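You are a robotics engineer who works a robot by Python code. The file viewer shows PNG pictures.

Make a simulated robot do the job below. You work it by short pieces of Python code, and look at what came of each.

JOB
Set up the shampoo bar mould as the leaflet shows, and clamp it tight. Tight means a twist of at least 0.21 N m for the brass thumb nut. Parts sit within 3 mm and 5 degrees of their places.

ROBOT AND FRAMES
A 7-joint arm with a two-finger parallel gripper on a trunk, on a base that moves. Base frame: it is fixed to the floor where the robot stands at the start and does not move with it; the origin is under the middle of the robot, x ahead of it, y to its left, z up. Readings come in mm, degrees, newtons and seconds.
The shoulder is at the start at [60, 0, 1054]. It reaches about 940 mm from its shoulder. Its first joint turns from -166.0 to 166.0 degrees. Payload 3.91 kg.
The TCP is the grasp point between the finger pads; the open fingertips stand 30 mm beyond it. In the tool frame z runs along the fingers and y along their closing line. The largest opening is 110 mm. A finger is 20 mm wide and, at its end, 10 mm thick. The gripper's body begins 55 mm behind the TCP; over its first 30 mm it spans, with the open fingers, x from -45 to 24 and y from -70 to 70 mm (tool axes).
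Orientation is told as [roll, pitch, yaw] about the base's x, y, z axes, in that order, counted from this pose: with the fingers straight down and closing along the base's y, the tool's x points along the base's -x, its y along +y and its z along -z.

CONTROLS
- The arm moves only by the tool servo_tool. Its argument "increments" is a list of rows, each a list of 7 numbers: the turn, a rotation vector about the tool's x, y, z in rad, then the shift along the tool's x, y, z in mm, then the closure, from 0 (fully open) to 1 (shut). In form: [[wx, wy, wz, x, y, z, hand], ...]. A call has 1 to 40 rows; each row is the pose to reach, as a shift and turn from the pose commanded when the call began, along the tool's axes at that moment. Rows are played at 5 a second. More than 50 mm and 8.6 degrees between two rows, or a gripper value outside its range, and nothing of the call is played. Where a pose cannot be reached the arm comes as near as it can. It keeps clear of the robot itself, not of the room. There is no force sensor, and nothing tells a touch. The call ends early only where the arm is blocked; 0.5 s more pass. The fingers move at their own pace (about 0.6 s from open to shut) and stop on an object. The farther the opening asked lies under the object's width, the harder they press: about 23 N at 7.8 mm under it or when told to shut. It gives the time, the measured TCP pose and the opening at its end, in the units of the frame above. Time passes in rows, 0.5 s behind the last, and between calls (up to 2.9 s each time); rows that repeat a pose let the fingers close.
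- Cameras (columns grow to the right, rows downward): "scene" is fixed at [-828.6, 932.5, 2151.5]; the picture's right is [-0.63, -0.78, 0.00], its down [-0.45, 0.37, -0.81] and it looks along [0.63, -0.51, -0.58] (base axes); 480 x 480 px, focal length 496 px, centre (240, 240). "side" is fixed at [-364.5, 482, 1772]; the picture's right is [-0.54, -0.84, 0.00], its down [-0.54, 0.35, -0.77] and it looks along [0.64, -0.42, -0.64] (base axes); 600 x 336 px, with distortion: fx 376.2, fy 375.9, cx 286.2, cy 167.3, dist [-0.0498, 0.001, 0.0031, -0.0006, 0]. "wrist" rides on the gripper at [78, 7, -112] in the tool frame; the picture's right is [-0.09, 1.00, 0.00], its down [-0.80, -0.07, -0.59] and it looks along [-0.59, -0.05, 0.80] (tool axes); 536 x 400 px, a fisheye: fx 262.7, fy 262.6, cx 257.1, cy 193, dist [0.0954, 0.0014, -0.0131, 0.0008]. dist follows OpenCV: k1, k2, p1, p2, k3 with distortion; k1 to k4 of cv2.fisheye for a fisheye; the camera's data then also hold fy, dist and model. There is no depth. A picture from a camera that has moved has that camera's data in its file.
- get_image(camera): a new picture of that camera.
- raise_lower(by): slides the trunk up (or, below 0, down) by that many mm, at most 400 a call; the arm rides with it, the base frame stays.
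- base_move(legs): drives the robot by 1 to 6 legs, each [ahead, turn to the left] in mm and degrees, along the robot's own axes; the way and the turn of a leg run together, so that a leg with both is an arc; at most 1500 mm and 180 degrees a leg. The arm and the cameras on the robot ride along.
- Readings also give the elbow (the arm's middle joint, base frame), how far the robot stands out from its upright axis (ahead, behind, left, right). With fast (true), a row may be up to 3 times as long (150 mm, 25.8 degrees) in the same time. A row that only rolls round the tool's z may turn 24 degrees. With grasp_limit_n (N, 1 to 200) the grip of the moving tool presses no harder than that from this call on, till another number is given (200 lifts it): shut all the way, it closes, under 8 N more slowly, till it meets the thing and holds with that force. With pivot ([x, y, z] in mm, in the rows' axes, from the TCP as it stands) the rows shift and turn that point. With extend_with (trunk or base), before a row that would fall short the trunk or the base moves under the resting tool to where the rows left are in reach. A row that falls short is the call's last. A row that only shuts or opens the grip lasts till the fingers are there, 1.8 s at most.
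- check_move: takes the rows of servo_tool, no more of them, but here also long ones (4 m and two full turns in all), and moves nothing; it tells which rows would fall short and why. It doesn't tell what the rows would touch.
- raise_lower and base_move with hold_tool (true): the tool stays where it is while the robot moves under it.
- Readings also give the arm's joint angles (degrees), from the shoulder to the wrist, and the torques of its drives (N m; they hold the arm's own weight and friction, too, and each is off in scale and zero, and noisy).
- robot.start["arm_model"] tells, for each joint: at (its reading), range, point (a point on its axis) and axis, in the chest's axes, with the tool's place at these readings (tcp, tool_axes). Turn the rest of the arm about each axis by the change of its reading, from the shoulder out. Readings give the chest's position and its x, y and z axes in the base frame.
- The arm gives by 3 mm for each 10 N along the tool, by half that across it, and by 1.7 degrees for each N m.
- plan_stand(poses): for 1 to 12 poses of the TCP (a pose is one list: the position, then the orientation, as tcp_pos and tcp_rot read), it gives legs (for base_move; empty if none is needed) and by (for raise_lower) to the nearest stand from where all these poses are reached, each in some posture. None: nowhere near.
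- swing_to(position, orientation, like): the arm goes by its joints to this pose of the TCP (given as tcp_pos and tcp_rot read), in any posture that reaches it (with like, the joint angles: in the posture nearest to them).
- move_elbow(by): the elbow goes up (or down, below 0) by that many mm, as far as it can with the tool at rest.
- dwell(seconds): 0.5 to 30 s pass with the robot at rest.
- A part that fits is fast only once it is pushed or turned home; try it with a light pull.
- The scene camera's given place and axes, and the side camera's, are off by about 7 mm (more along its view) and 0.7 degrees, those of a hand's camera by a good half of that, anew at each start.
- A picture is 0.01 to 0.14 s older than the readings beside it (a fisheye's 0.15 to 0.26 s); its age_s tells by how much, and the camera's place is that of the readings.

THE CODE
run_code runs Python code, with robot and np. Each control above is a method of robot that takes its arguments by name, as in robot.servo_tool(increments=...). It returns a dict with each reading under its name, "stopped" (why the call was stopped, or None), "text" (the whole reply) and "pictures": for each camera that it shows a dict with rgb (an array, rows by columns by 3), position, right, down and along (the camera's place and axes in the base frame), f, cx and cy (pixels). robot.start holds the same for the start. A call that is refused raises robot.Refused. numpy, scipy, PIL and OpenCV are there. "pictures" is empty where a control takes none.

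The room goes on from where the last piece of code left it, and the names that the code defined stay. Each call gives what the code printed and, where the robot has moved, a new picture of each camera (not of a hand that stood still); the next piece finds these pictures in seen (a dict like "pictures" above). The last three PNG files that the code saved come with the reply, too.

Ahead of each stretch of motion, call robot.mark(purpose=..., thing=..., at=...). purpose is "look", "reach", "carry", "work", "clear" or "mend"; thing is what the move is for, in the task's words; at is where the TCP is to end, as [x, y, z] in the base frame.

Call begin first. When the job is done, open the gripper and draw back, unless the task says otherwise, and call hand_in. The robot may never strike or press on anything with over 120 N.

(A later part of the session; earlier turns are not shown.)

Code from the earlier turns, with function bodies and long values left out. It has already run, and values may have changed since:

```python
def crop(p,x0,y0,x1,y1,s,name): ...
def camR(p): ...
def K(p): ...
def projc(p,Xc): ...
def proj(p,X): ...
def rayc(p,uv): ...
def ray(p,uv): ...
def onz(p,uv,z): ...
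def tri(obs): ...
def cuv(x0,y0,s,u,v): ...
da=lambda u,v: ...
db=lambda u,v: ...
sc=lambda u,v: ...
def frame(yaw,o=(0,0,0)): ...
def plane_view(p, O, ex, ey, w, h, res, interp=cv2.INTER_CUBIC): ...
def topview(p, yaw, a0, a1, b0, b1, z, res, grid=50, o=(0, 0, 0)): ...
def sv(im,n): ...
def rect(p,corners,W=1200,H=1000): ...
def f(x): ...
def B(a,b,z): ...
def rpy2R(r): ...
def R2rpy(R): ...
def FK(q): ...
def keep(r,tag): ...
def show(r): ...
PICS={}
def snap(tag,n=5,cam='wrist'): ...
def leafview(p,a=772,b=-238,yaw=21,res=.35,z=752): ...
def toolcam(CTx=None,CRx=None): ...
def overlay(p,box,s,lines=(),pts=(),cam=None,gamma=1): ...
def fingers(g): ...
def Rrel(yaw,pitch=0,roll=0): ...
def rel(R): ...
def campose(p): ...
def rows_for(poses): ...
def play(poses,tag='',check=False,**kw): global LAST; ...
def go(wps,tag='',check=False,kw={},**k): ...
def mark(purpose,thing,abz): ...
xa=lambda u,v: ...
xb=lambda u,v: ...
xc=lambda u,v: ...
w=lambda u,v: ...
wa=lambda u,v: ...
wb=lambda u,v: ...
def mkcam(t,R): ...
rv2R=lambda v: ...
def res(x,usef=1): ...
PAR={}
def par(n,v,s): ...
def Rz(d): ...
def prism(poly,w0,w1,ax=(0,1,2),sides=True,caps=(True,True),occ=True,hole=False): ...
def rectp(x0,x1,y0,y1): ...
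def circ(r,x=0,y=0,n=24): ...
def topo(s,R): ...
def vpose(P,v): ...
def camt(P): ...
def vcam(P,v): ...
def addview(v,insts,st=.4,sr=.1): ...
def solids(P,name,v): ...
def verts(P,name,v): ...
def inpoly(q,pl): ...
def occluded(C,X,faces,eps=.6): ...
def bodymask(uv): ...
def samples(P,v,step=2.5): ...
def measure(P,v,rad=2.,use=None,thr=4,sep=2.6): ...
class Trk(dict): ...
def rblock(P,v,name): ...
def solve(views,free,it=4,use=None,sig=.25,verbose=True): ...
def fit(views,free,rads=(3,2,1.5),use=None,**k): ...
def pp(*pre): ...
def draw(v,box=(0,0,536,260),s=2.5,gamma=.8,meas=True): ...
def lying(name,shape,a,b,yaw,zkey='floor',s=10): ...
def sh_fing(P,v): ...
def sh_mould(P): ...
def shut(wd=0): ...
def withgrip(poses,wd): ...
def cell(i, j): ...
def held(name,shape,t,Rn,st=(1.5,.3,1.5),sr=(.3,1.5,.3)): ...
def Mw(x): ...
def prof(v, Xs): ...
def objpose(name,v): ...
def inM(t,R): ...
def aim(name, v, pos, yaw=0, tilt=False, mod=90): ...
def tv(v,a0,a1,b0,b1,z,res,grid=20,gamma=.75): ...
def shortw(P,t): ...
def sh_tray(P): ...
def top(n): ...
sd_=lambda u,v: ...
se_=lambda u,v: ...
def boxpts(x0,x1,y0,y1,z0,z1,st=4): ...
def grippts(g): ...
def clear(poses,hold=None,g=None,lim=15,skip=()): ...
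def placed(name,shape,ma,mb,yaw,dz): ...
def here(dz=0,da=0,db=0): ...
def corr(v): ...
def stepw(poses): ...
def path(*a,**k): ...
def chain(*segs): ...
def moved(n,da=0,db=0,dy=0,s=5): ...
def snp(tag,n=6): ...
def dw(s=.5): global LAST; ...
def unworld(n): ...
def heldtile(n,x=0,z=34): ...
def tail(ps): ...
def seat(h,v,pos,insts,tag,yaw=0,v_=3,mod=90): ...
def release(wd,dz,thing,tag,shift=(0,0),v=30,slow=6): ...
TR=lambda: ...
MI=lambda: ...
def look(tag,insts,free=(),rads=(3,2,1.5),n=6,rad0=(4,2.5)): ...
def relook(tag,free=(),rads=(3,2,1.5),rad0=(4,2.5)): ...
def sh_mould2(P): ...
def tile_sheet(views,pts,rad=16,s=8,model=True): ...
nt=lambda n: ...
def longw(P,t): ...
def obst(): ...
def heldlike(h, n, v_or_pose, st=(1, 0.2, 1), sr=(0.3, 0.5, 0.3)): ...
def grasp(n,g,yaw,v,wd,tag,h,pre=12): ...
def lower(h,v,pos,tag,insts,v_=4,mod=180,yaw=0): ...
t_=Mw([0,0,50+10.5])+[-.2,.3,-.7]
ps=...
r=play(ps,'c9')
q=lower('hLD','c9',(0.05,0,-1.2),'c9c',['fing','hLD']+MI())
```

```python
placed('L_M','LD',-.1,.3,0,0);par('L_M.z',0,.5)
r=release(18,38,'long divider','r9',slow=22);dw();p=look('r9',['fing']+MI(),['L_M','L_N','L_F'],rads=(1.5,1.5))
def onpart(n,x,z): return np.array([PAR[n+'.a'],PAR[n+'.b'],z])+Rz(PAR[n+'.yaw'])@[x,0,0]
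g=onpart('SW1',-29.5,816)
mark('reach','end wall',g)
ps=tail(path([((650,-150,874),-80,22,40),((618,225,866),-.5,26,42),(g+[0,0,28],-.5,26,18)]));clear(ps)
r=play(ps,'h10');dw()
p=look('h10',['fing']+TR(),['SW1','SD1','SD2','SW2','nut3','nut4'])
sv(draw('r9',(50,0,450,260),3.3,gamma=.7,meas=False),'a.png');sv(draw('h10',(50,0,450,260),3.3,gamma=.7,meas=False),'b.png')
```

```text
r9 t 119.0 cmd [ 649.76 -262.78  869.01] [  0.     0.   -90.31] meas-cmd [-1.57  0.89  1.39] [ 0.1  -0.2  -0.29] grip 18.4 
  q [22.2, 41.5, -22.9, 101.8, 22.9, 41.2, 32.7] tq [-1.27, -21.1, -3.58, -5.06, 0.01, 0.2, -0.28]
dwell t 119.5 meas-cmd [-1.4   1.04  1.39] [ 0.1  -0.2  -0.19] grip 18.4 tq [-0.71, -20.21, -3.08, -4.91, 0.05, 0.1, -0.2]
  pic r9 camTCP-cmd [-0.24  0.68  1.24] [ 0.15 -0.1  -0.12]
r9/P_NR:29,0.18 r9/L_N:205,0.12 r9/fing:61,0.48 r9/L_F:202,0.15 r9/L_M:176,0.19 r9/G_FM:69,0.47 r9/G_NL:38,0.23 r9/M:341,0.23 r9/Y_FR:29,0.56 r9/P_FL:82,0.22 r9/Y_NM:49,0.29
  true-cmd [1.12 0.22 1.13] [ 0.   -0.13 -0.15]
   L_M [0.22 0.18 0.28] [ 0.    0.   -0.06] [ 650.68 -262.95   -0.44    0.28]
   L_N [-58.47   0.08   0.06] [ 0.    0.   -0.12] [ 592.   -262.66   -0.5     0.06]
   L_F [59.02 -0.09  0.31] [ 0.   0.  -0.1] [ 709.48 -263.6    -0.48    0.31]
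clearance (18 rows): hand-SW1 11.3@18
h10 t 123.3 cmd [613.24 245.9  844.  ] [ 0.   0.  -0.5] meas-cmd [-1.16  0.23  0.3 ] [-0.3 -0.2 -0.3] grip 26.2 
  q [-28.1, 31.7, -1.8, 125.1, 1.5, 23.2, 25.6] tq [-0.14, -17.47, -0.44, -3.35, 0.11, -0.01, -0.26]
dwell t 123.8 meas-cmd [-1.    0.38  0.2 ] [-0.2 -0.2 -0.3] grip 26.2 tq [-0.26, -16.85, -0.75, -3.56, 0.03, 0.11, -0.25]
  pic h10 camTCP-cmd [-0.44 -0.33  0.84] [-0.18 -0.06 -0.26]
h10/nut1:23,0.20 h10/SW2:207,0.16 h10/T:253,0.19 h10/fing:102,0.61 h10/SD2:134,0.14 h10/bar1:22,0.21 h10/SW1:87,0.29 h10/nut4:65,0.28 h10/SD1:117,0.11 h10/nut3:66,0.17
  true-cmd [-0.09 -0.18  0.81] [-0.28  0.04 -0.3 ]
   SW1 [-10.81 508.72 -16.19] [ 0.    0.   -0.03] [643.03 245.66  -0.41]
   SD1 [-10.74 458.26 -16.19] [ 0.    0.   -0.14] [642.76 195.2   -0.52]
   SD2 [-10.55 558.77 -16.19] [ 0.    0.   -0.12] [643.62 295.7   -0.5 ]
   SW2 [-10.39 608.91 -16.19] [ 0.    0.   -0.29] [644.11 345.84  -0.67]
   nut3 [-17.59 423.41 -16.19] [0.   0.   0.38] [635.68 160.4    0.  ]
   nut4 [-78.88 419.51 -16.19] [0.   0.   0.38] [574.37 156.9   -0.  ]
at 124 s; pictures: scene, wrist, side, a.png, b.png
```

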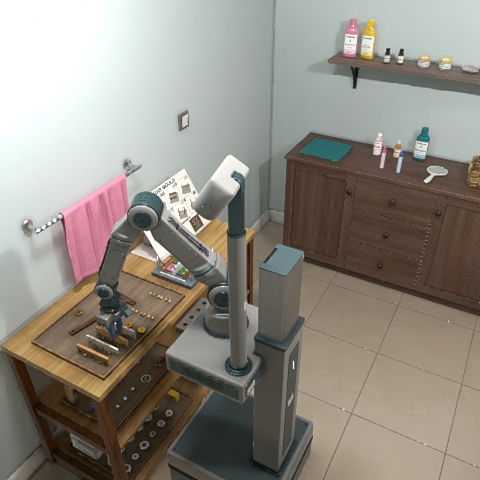

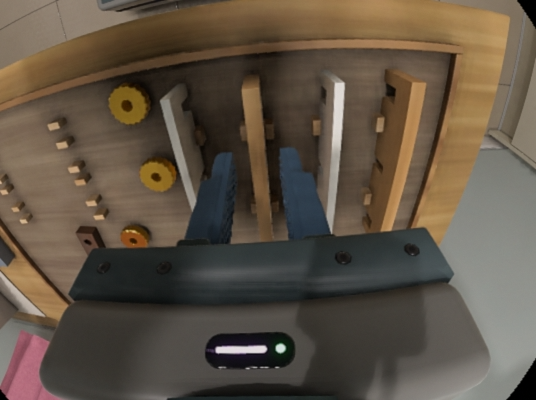

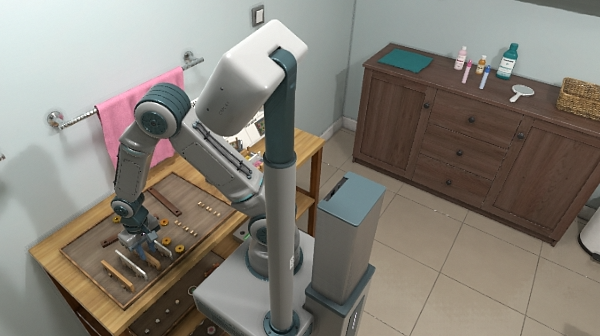

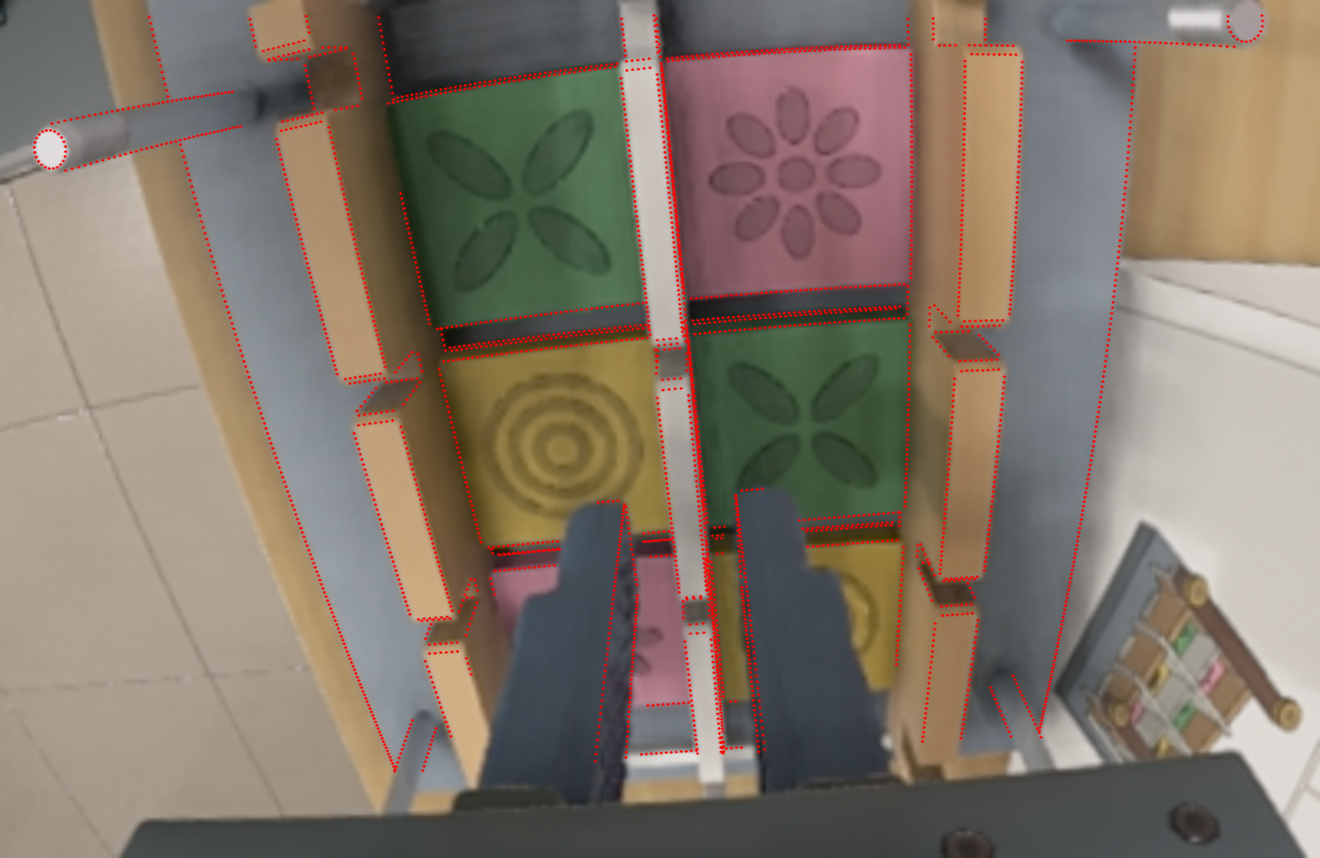

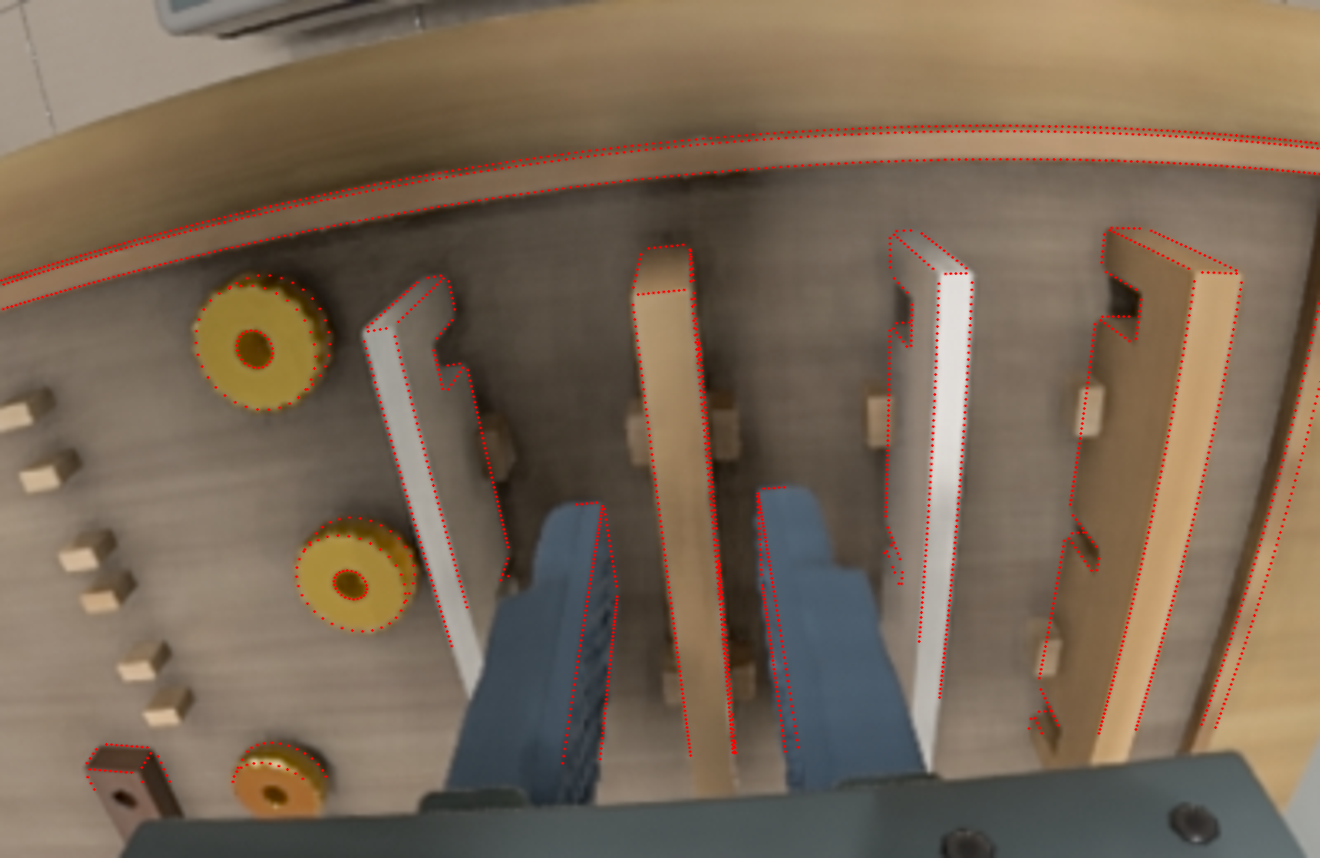

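```python
r=grasp('SW1',onpart('SW1',-29.5,816),-.52,'h10',26,'g10','hS1')
assert 7<r['grip_width']<11
t_=Mw([-29.5,-87.5,50+45])+[0,.7,-1.2]
mark('carry','end wall',t_-[0,0,45])
ps=tail(path([(here(16),None,None,14),(here(62,0,-5),None,None,32),((620,-60,912),-.4,None,45),((621,-330,910),-.4,None,45),(t_+[0,0,14],-.4,None,22),(t_,-.4,None,9)]));clear(ps,'hS1',9.4)
r=play(ps,'c10');dw()
p=look('c10',['fing','hS1']+MI(),['hS1'])
sv(draw('c10',(130,0,480,250),3.7,gamma=.7,meas=False),'a.png')
```

```text
clearance (5 rows): hand-SW1 7.8@3
g10 t 125.4 cmd [613.61 246.05 815.19] [ 0.    0.   -0.22] meas-cmd [-1.63  0.12  1.21] [-0.3   0.   -0.08] grip 9.3 
  q [-27.8, 36.0, -1.4, 124.7, 1.6, 19.3, 25.1] tq [-0.88, -17.51, -1.07, -3.44, 0.01, 0.21, -0.25]
hS1 [-29.5    0.    50.07] 0.11032065583092726
clearance (21 rows): part-L_F 3.3@21; part-L_M 3.3@21; part-L_N 3.6@21; part-floor 5.8@1; part-rod 10.2@18
c10 t 129.9 cmd [ 620.39 -349.73  875.92] [ 0.   0.  -0.4] meas-cmd [-0.85  1.16  0.38] [-0.2 -0.   0.1] grip 9.3 
  q [45.1, 42.9, -4.2, 93.0, 4.0, 44.0, -51.1] tq [-0.47, -23.01, -1.27, -5.51, -0.05, 0.1, -0.27]
dwell t 130.4 meas-cmd [-0.76  1.12  0.48] [-0.3  0.   0.1] grip 9.3 tq [-0.54, -23.25, -1.44, -6.43, 0.01, 0.11, -0.24]
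  pic c10 camTCP-cmd [-0.38 -1.08 -0.02] [-0.26 -0.02  0.19]
c10/P_NR:33,0.16 c10/L_N:327,0.19 c10/fing:76,0.53 c10/L_F:63,0.31 c10/L_M:173,0.21 c10/hS1:49,0.15 c10/G_FM:24,0.14 c10/G_NL:64,0.23 c10/M:397,0.18 c10/Y_FR:13,0.12 c10/P_FL:41,0.17 c10/Y_NM:40,0.41
  true-cmd [-0.49  0.13  0.56] [-0.42 -0.09  0.15]
   hS1 [ -0.03 -87.09  44.44] [-0.58  0.46  0.05] [-29.89   0.16  -0.12   0.55  49.97   0.08]
at 130 s; pictures: scene, wrist, side, a.png
```

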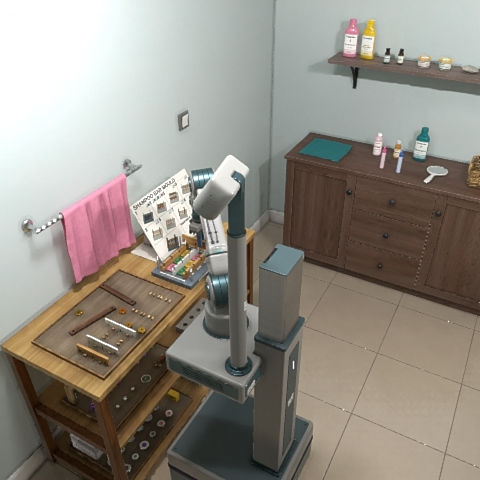

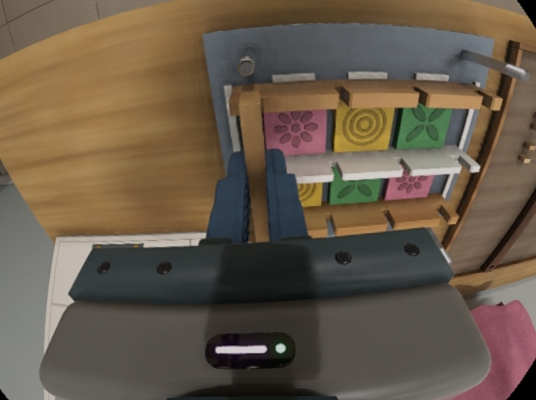

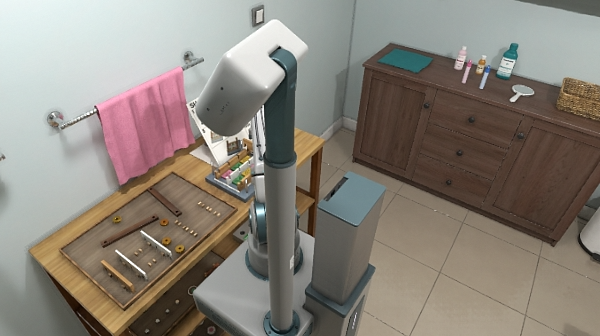

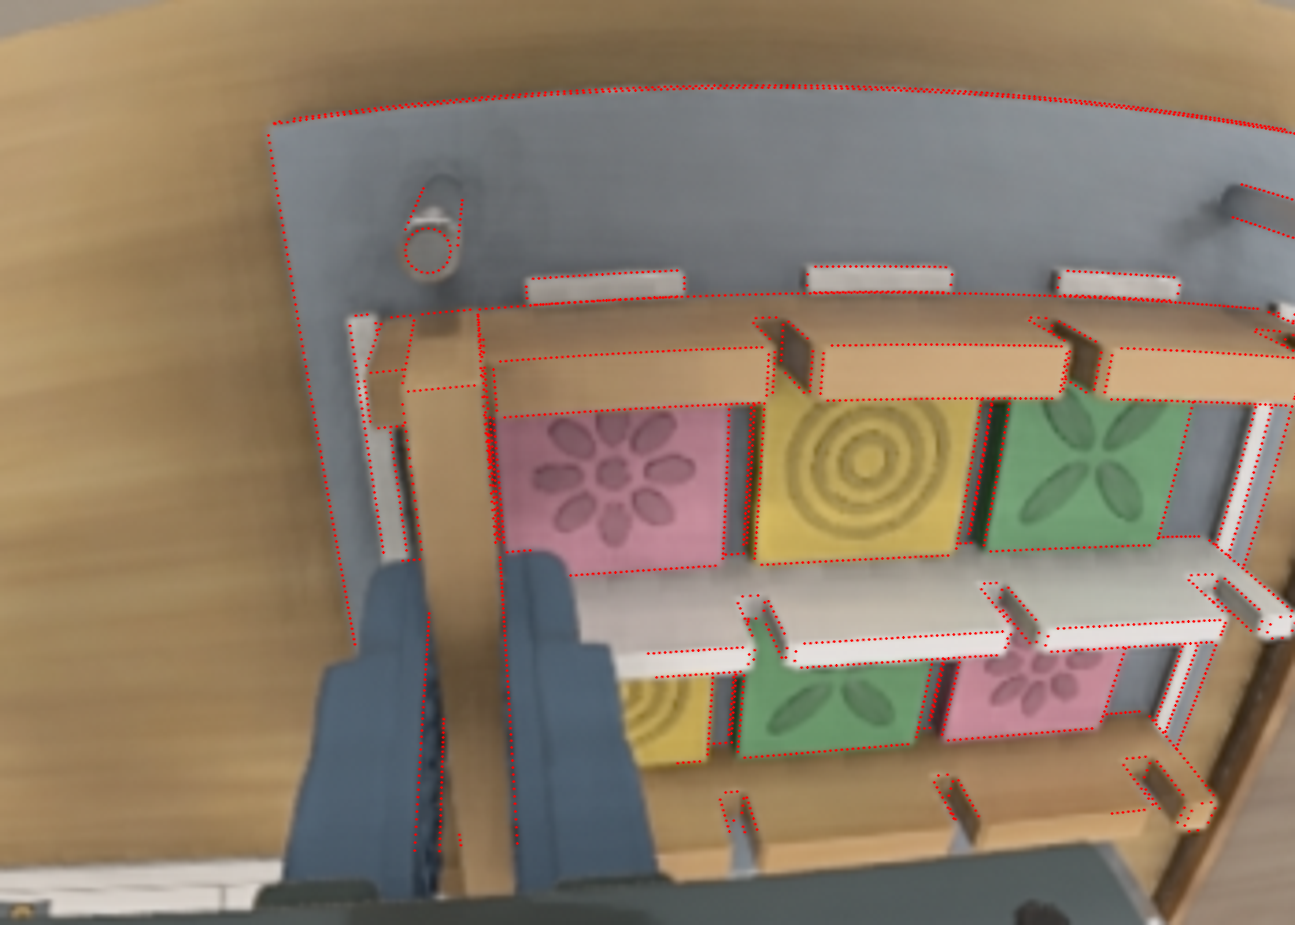

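```python
p_,R_=aim('hS1','c10',(0.05,-87.5,22.5),mod=180,tilt=.55);print(p_,rel(R_))
h=here()
r=play(tail(path([([p_[0],p_[1],h[2]-2.5],R_,None,3),(p_,R_,None,7)])),'c10b')
p=look('c10b',['fing','hS1']+MI(),['hS1'])
sv(draw('c10b',(170,20,370,240),4.6,gamma=.7,meas=False),'a.png')
```

```text
[ 620.24 -350.39  853.85] [ 0.32 -0.25 -0.45]
c10b t 131.8 cmd [ 620.24 -350.39  853.85] [ 0.32 -0.25 -0.45] meas-cmd [ 0.7  -0.57  0.35] [ 0.08 -0.05  0.15] grip 9.3 
  q [45.8, 45.4, -3.6, 92.4, 4.5, 42.5, -51.7] tq [-0.84, -23.33, -1.32, -6.1, 0.02, 0.08, -0.22]
  pic c10b camTCP-cmd [ 0.21 -1.33  0.82] [0.22 0.1  0.22]
c10b/P_NR:45,0.22 c10b/L_N:359,0.20 c10b/fing:76,0.58 c10b/L_F:42,0.30 c10b/L_M:197,0.22 c10b/hS1:48,0.17 c10b/G_FM:29,0.13 c10b/G_NL:65,0.30 c10b/M:384,0.18 c10b/Y_FR:12,0.11 c10b/P_FL:40,0.23 c10b/Y_NM:42,0.32
  true-cmd [ 0.26 -0.32  1.65] [-0.06 -0.03  0.16]
   hS1 [  0.76 -87.63  23.86] [ 0.1  -0.18  0.04] [-29.89   0.17  -0.12   0.1   49.67   0.06]
at 132 s; pictures: scene, wrist, side, a.png
```

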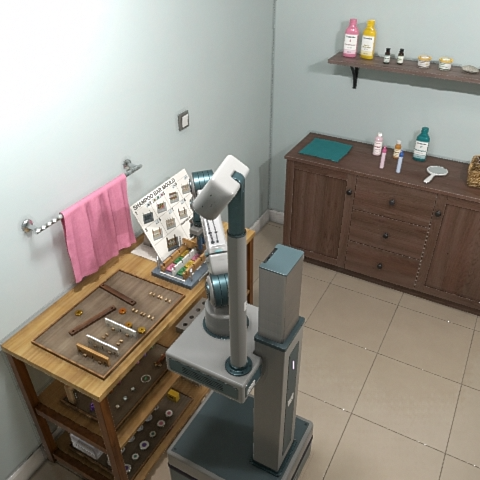

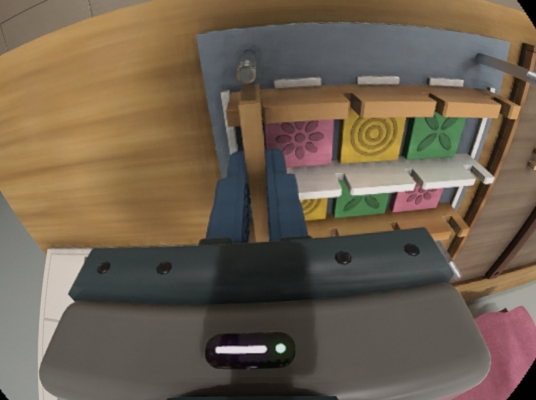

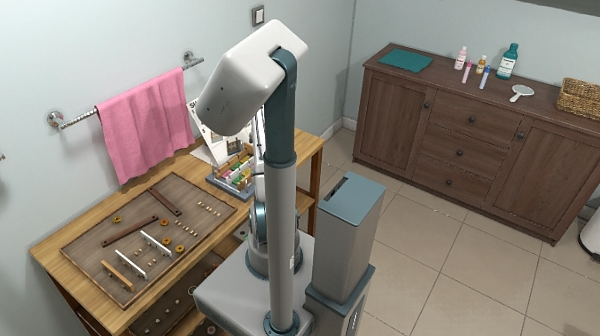

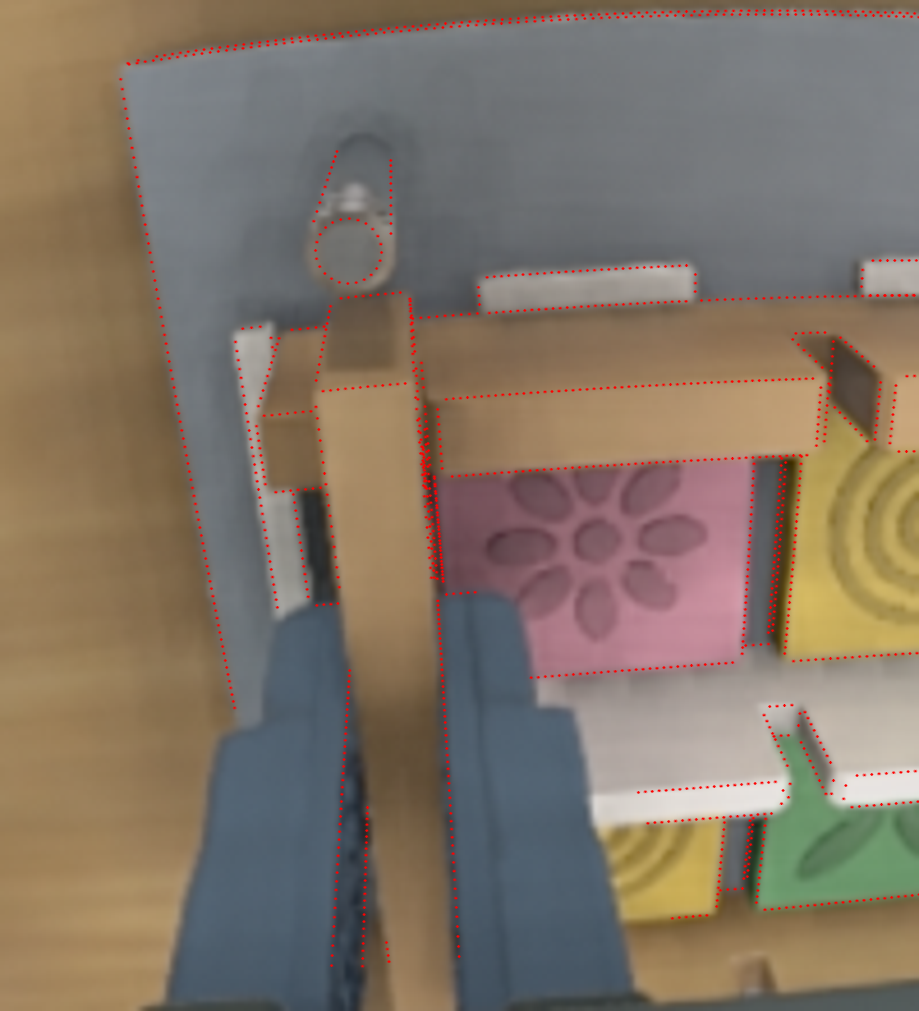

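```python
q=lower('hS1','c10b',(0.2,-87.5,-.3),'c10c',['fing','hS1']+MI(),v_=5)
sv(draw('c10c',(170,20,370,240),4.6,gamma=.7,meas=False),'a.png')
```

```text
c10c t 133.7 cmd [ 619.69 -350.24  829.7 ] [ 0.32 -0.25 -0.48] meas-cmd [-1.56  0.84  1.5 ] [-0.02  0.15  0.18] grip 9.3 
  q [45.9, 47.7, -3.4, 92.6, 4.6, 39.9, -51.8] tq [-0.35, -20.92, -1.5, -4.76, 0.04, 0.13, -0.28]
  pic c10c camTCP-cmd [-0.36 -1.49  2.54] [0.05 0.14 0.25]
c10c/P_NR:31,0.35 c10c/L_N:372,0.20 c10c/fing:76,0.57 c10c/L_F:43,0.20 c10c/L_M:222,0.27 c10c/hS1:31,0.21 c10c/G_FM:1,1.39 c10c/G_NL:58,0.81 c10c/M:346,0.30 c10c/Y_FR:1,0.63 c10c/P_FL:13,0.45 c10c/Y_NM:44,0.30
  true-cmd [ 0.23 -0.16  1.73] [-0.3   0.13  0.3 ]
   hS1 [ -0.52 -87.37  -0.78] [ 0.   -0.14  0.19] [-29.35   0.01  -0.01  -0.02  50.15   0.  ]
at 134 s; pictures: scene, wrist, side, a.png
```

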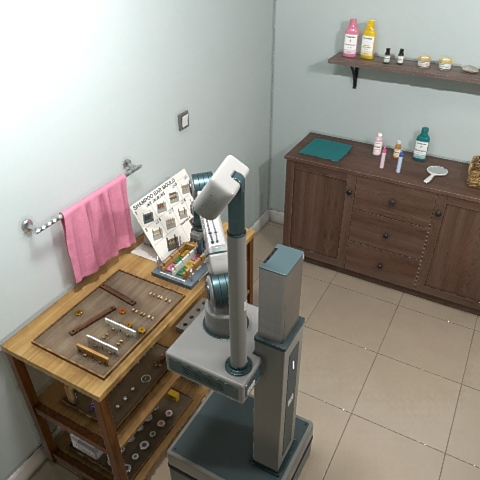

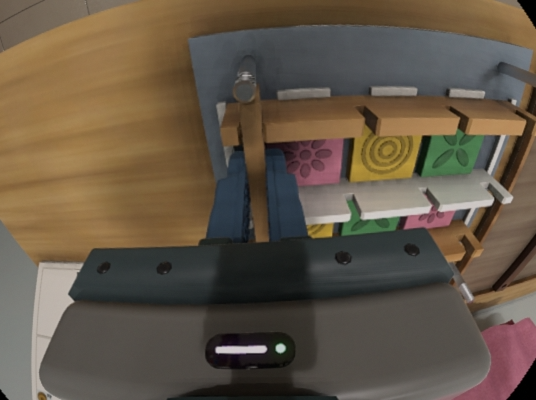

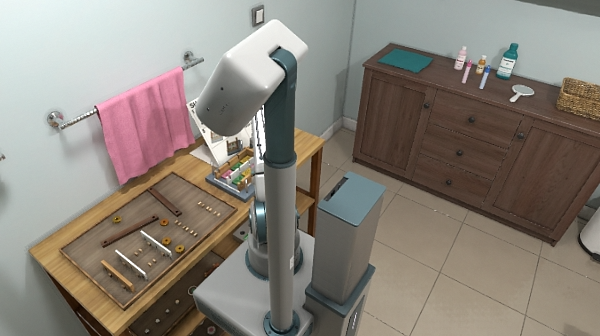

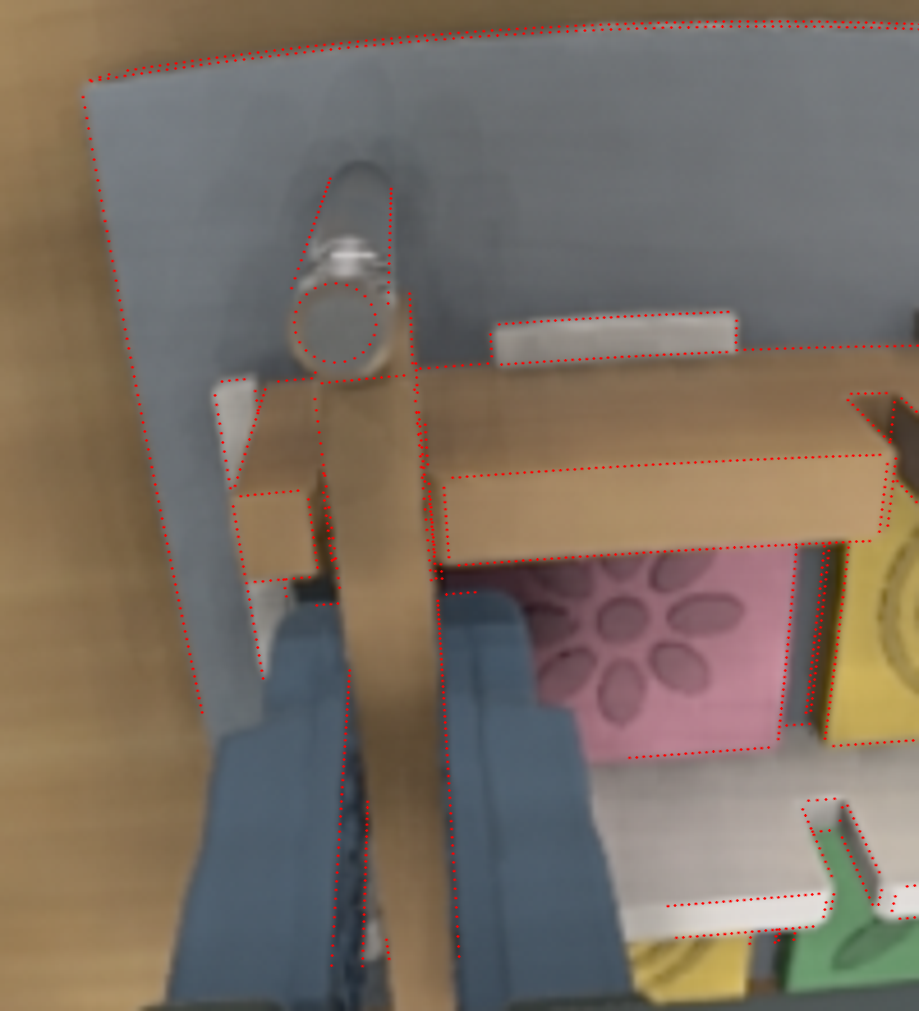

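```python
placed('S_R','SW',.1,-87.4,0,0);par('S_R.z',0,.8)
r=release(22,42,'end wall','r10',slow=22);dw();p=look('r10',['fing']+MI(),['S_R','L_M','L_N'],rads=(1.5,1.5))
g=onpart('SW2',-29.5,816)
mark('reach','end wall',g)
ps=tail(path([((620,-300,880),-.4,22,36),((616,320,872),-.6,26,45),(g+[0,0,28],-.6,26,18)]));clear(ps)
r=play(ps,'h11');dw()
p=look('h11',['fing']+TR(),['SW2','SD2'])
sv(overlay(PICS['r10'],(150,10,530,250),3.4,gamma=.7),'a.png')
```

```text
r10 t 135.3 cmd [ 619.69 -350.24  871.7 ] [ 0.32 -0.25 -0.48] meas-cmd [-0.42 -0.05 -0.1 ] [ 0.08 -0.05  0.18] grip 22.3 
  q [45.7, 43.5, -3.7, 92.6, 4.2, 44.1, -51.6] tq [-1.17, -22.65, -1.18, -6.53, -0.05, 0.19, -0.15]
dwell t 135.8 meas-cmd [-0.94 -0.81  0.8 ] [0.08 0.05 0.18] grip 22.3 tq [-0.77, -22.52, -1.59, -6.22, 0.02, 0.14, -0.22]
  pic r10 camTCP-cmd [ 0.88 -0.46  2.03] [0.11 0.07 0.3 ]
r10/P_NR:47,0.36 r10/S_R:115,0.16 r10/L_N:303,0.15 r10/fing:85,0.33 r10/L_F:60,0.20 r10/L_M:185,0.21 r10/G_FM:22,0.10 r10/G_NL:63,0.30 r10/M:437,0.16 r10/Y_FR:15,0.50 r10/P_FL:41,0.18 r10/Y_NM:40,0.44
  true-cmd [ 0.49 -0.58  0.7 ] [-0.07  0.1   0.36]
   S_R [ -0.01 -87.66  -0.21] [0.  0.  0.1] [ 649.87 -350.78   -0.28   -0.21]
   L_M [ 0.05 -0.27 -0.06] [0.   0.   0.02] [ 650.52 -263.4    -0.36   -0.06]
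   L_N [-58.68  -0.3   -0.12] [ 0.    0.   -0.09] [ 591.78 -263.04   -0.47   -0.12]
clearance (20 rows): hand-SW2 11.3@20
h11 t 140.1 cmd [614.61 346.19 844.  ] [ 0.   0.  -0.6] meas-cmd [-1.39  0.22 -0.5 ] [ 0.  -0.2 -0.1] grip 26.3 
  q [-42.0, 36.7, -5.4, 114.6, 6.4, 28.8, 32.5] tq [-0.26, -19.13, -1.19, -3.95, 0.08, 0.12, -0.24]
dwell t 140.6 meas-cmd [-1.32 -0.13 -0.4 ] [ 0.  -0.2 -0.1] grip 26.3 tq [-0.79, -19.22, -1.54, -4.51, 0.04, 0.09, -0.3]
  pic h11 camTCP-cmd [-0.66 -1.28 -0.97] [ 0.01 -0.14  0.01]
h11/nut1:68,0.31 h11/SW2:89,0.19 h11/T:158,0.15 h11/fing:106,0.37 h11/SD2:121,0.09 h11/bar1:89,0.18 h11/nut4:57,0.24 h11/SD1:152,0.12 h11/nut3:32,0.24
  true-cmd [ 0.3   0.01 -0.16] [-0.01 -0.11 -0.06]
   SW2 [-10.53 608.81 -16.19] [ 0.    0.   -0.01] [643.96 345.74  -0.39]
   SD2 [-10.68 558.35 -16.19] [ 0.    0.   -0.22] [643.48 295.29  -0.6 ]
at 141 s; pictures: scene, wrist, side, a.png
```

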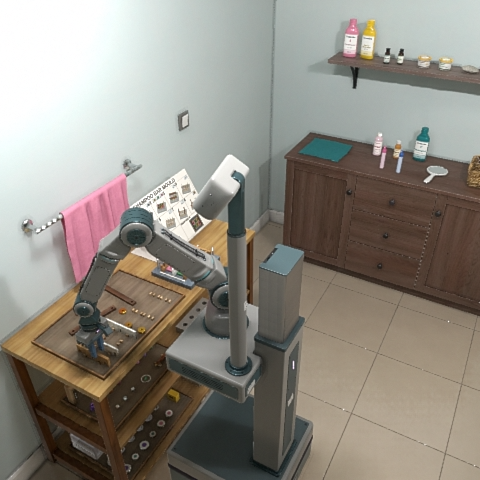

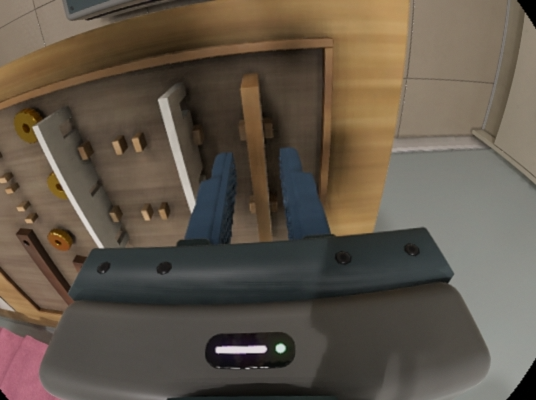

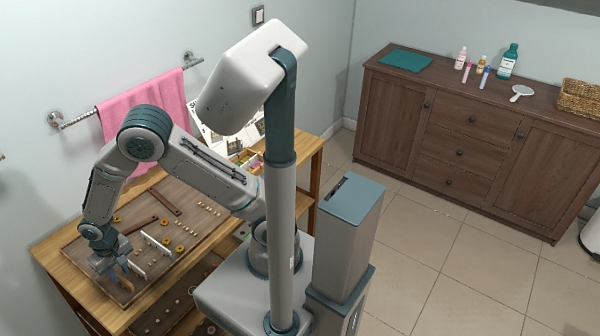

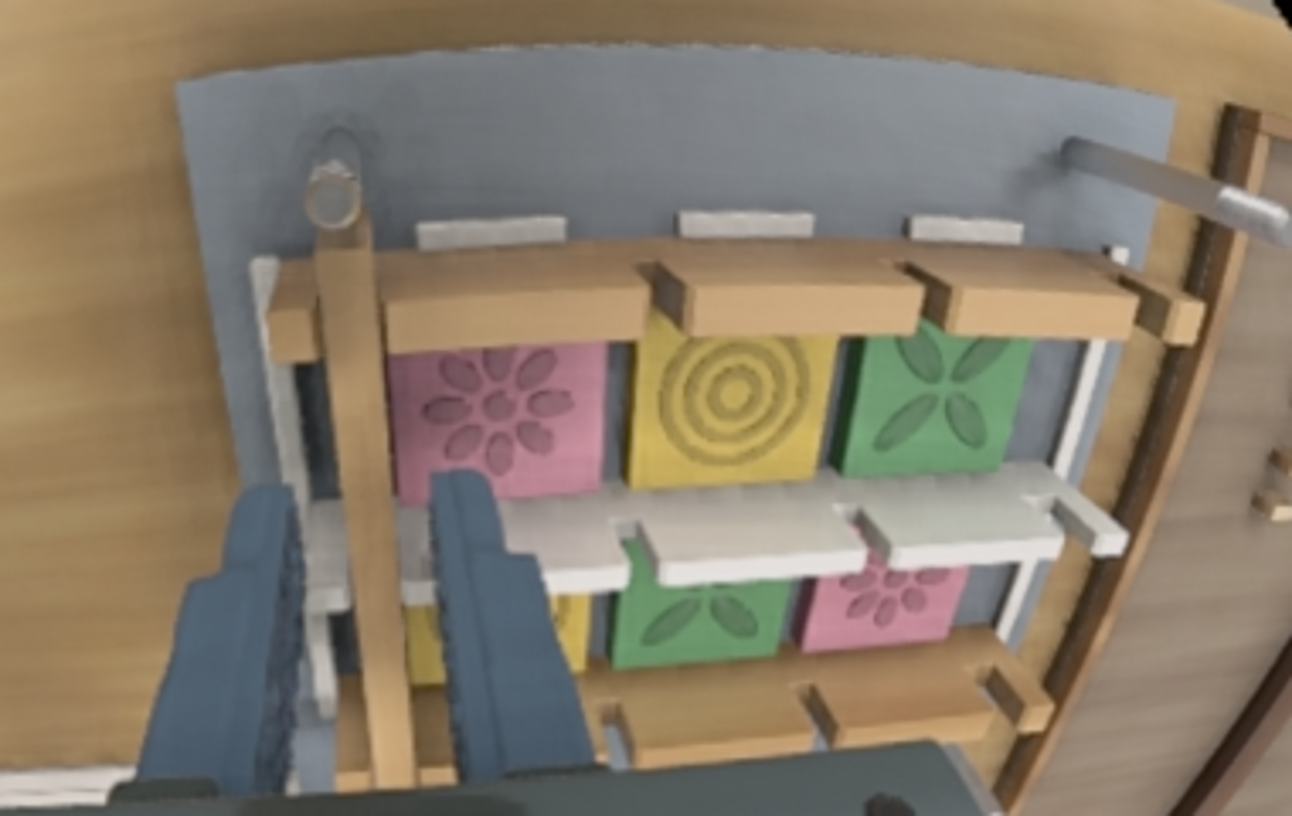

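```python
r=grasp('SW2',onpart('SW2',-29.5,816),-.5,'h11',26,'g11','hS2');par('hS2.r1',0,.2);par('hS2.r0',0,.15)
assert 7<r['grip_width']<11
t_=Mw([-29.5,87.5,50+44])+[-.2,.4,-1.0];Rp=Rrel(-.4,-.05,.15)
mark('carry','end wall',t_-[0,0,44])
ps=tail(path([(here(16),None,None,14),(here(62,0,-5),None,None,32),((620,-60,904),Rp,None,45),(t_+[0,6,24],Rp,None,35),(t_,Rp,None,11)]));clear(ps,'hS2',9.4)
r=play(ps,'c11');dw()
p=look('c11',['fing','hS2']+MI(),['hS2'])
sv(draw('c11',(30,0,380,250),3.7,gamma=.7,meas=False),'a.png')
```

```text
clearance (5 rows): hand-SW2 8.0@2
g11 t 142.2 cmd [614.16 345.94 816.16] [ 0.    0.   -0.44] meas-cmd [-1.37  0.75  0.94] [ 0.   -0.3  -0.26] grip 9.0 
  q [-41.6, 40.2, -4.8, 114.5, 6.8, 25.3, 32.1] tq [-1.15, -19.52, -1.23, -4.18, 0.04, -0.06, -0.23]
hS2 [-29.5    0.    50.07] 0.10790405394825718
clearance (19 rows): part-L_F 2.6@19; part-L_M 2.9@19; part-L_N 2.9@19; part-floor 7.5@1; part-rod 10.0@17
c11 t 146.3 cmd [ 621.35 -175.03  875.12] [ 0.15 -0.05 -0.4 ] meas-cmd [0.35 0.53 0.88] [-0.15 -0.15 -0.2 ] grip 9.0 
  q [26.2, 31.4, -8.0, 117.4, 8.2, 31.6, -39.8] tq [-0.95, -17.22, -1.64, -4.8, 0.01, 0.18, -0.19]
dwell t 146.8 meas-cmd [0.32 0.44 0.88] [-0.15 -0.15 -0.2 ] grip 9.0 tq [-0.94, -18.18, -1.39, -4.85, 0.06, 0.11, -0.25]
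  pic c11 camTCP-cmd [ 0.01 -0.83  2.23] [-0.06 -0.04 -0.17]
c11/P_NR:47,0.08 c11/S_R:101,0.06 c11/L_N:252,0.16 c11/Y_FR:33,0.11 c11/fing:72,0.62 c11/L_F:18,0.15 c11/L_M:134,0.18 c11/G_FM:32,0.22 c11/G_NL:30,0.25 c11/M:300,0.28 c11/hS2:46,0.17 c11/P_FL:4,0.53 c11/Y_NM:40,0.18
  true-cmd [0.75 0.19 0.26] [-0.32 -0.09 -0.22]
   hS2 [ 0.62 87.9  44.25] [-0.08 -0.16 -0.29] [-29.45  -0.09   0.07  -0.02  49.09   0.05]
at 147 s; pictures: scene, wrist, side, a.png
```

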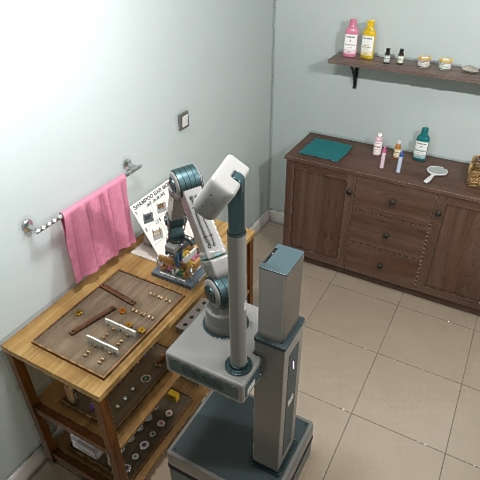

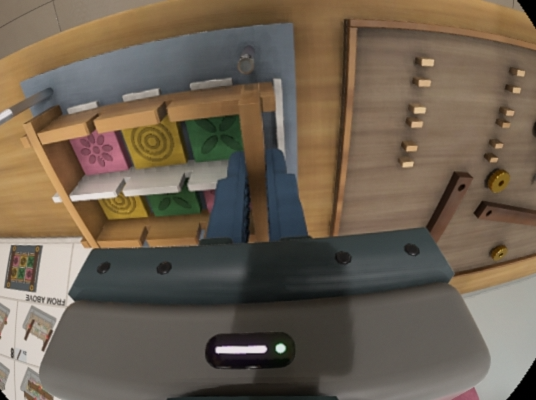

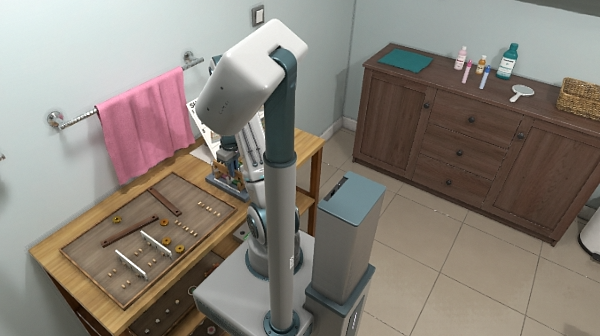

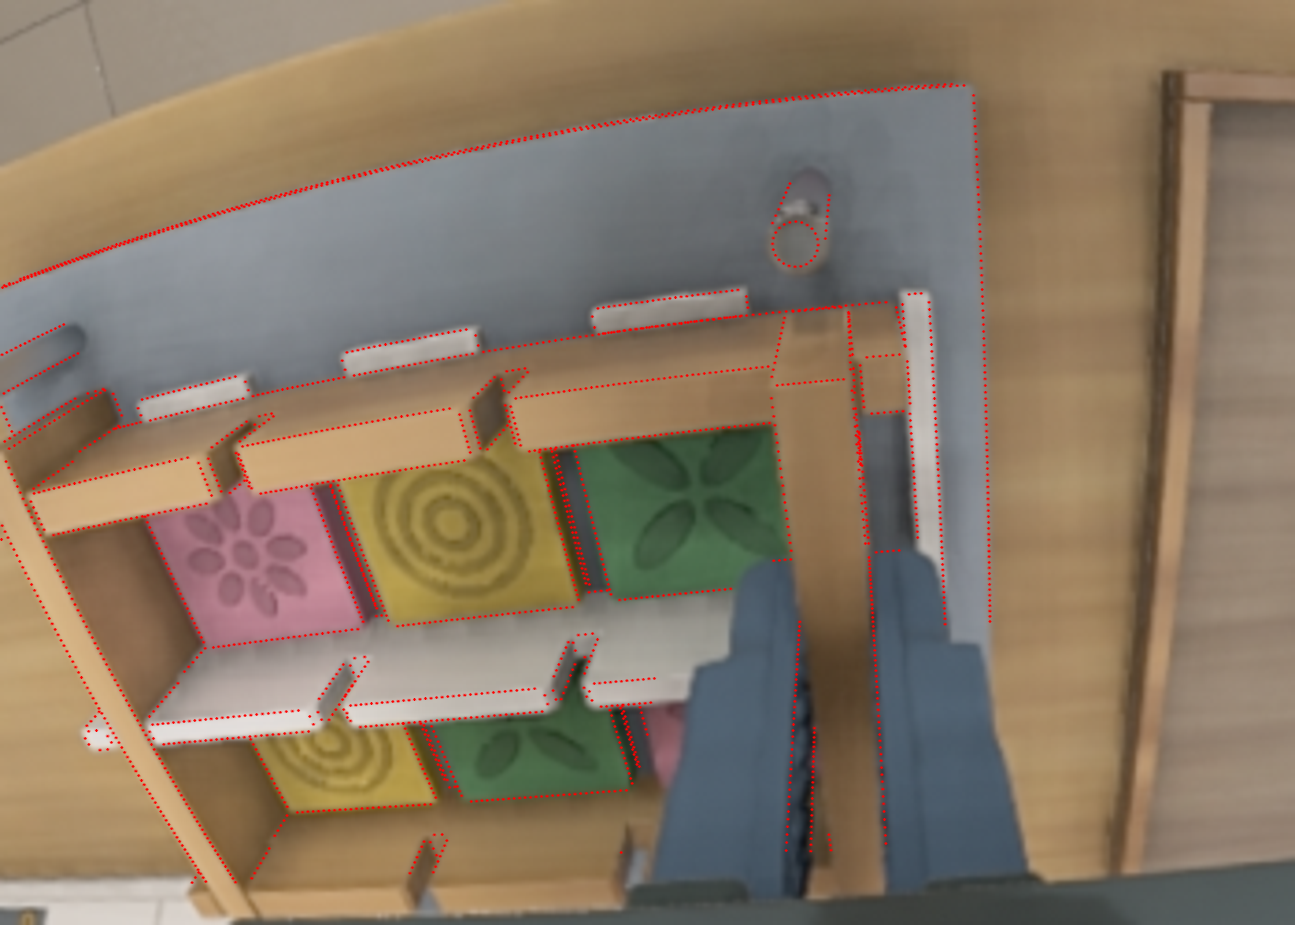

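```python
def mesh(h,v,b,tag):
    p_,R_=aim(h,v,(0.1,b,22.5),mod=180);hh=here()
    play(tail(path([([p_[0],p_[1],hh[2]-2.5],R_,None,3),(p_,R_,None,7)])),tag+'b')
    look(tag+'b',['fing',h]+MI(),[h])
    return lower(h,tag+'b',(0.1,b,-.3),tag+'c',['fing',h]+MI(),v_=5)
q=mesh('hS2','c11',87.4,'c11')
sv(draw('c11c',(130,20,370,240),4.6,gamma=.7,meas=False),'a.png')
```

```text
c11b t 148.4 cmd [ 620.83 -175.68  853.37] [ 0.15 -0.05 -0.11] meas-cmd [-0.28 -0.62  1.03] [-0.05 -0.15 -0.09] grip 9.0 
  q [27.1, 34.1, -7.2, 117.6, 8.6, 28.6, -40.8] tq [-0.17, -17.86, -1.65, -4.51, 0.09, 0.08, -0.27]
  pic c11b camTCP-cmd [ 0.49 -0.14  0.98] [-0.12 -0.04  0.02]
c11b/P_NR:59,0.15 c11b/S_R:102,0.09 c11b/L_N:271,0.20 c11b/Y_FR:32,0.10 c11b/fing:74,0.66 c11b/L_F:2,0.39 c11b/L_M:161,0.21 c11b/G_FM:30,0.20 c11b/G_NL:31,0.15 c11b/M:278,0.27 c11b/hS2:45,0.17 c11b/P_FL:2,0.66 c11b/Y_NM:40,0.19
  true-cmd [0.09 0.   0.45] [-0.29 -0.11 -0.  ]
   hS2 [-0.6  87.32 22.69] [-0.08 -0.08  0.2 ] [-29.39  -0.06   0.05   0.07  49.09   0.07]
c11c t 150.0 cmd [ 621.53 -175.5   830.38] [ 0.15 -0.05 -0.3 ] meas-cmd [0.   0.31 1.52] [-0.05 -0.25  0.2 ] grip 9.0 
  q [27.7, 37.0, -6.3, 117.4, 9.1, 25.8, -41.2] tq [-1.76, -17.96, -1.44, -3.64, -0.08, 0.36, -0.23]
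  pic c11c camTCP-cmd [ 0.46 -0.91  2.26] [-0.17 -0.17  0.29]
c11c/P_NR:65,0.13 c11c/S_R:92,0.08 c11c/L_N:302,0.20 c11c/fing:73,0.67 c11c/L_F:4,0.49 c11c/L_M:174,0.19 c11c/G_FM:2,1.01 c11c/G_NL:27,0.35 c11c/M:260,0.28 c11c/hS2:28,0.18 c11c/Y_FR:4,0.09 c11c/Y_NM:58,0.19
  true-cmd [ 0.51 -0.37  1.16] [-0.27 -0.01  0.16]
   hS2 [ 1.   87.09 -0.42] [-0.14  0.04  0.3 ] [-29.95   0.02   0.     0.1   49.87  -0.07]
at 150 s; pictures: scene, wrist, side, a.png
```

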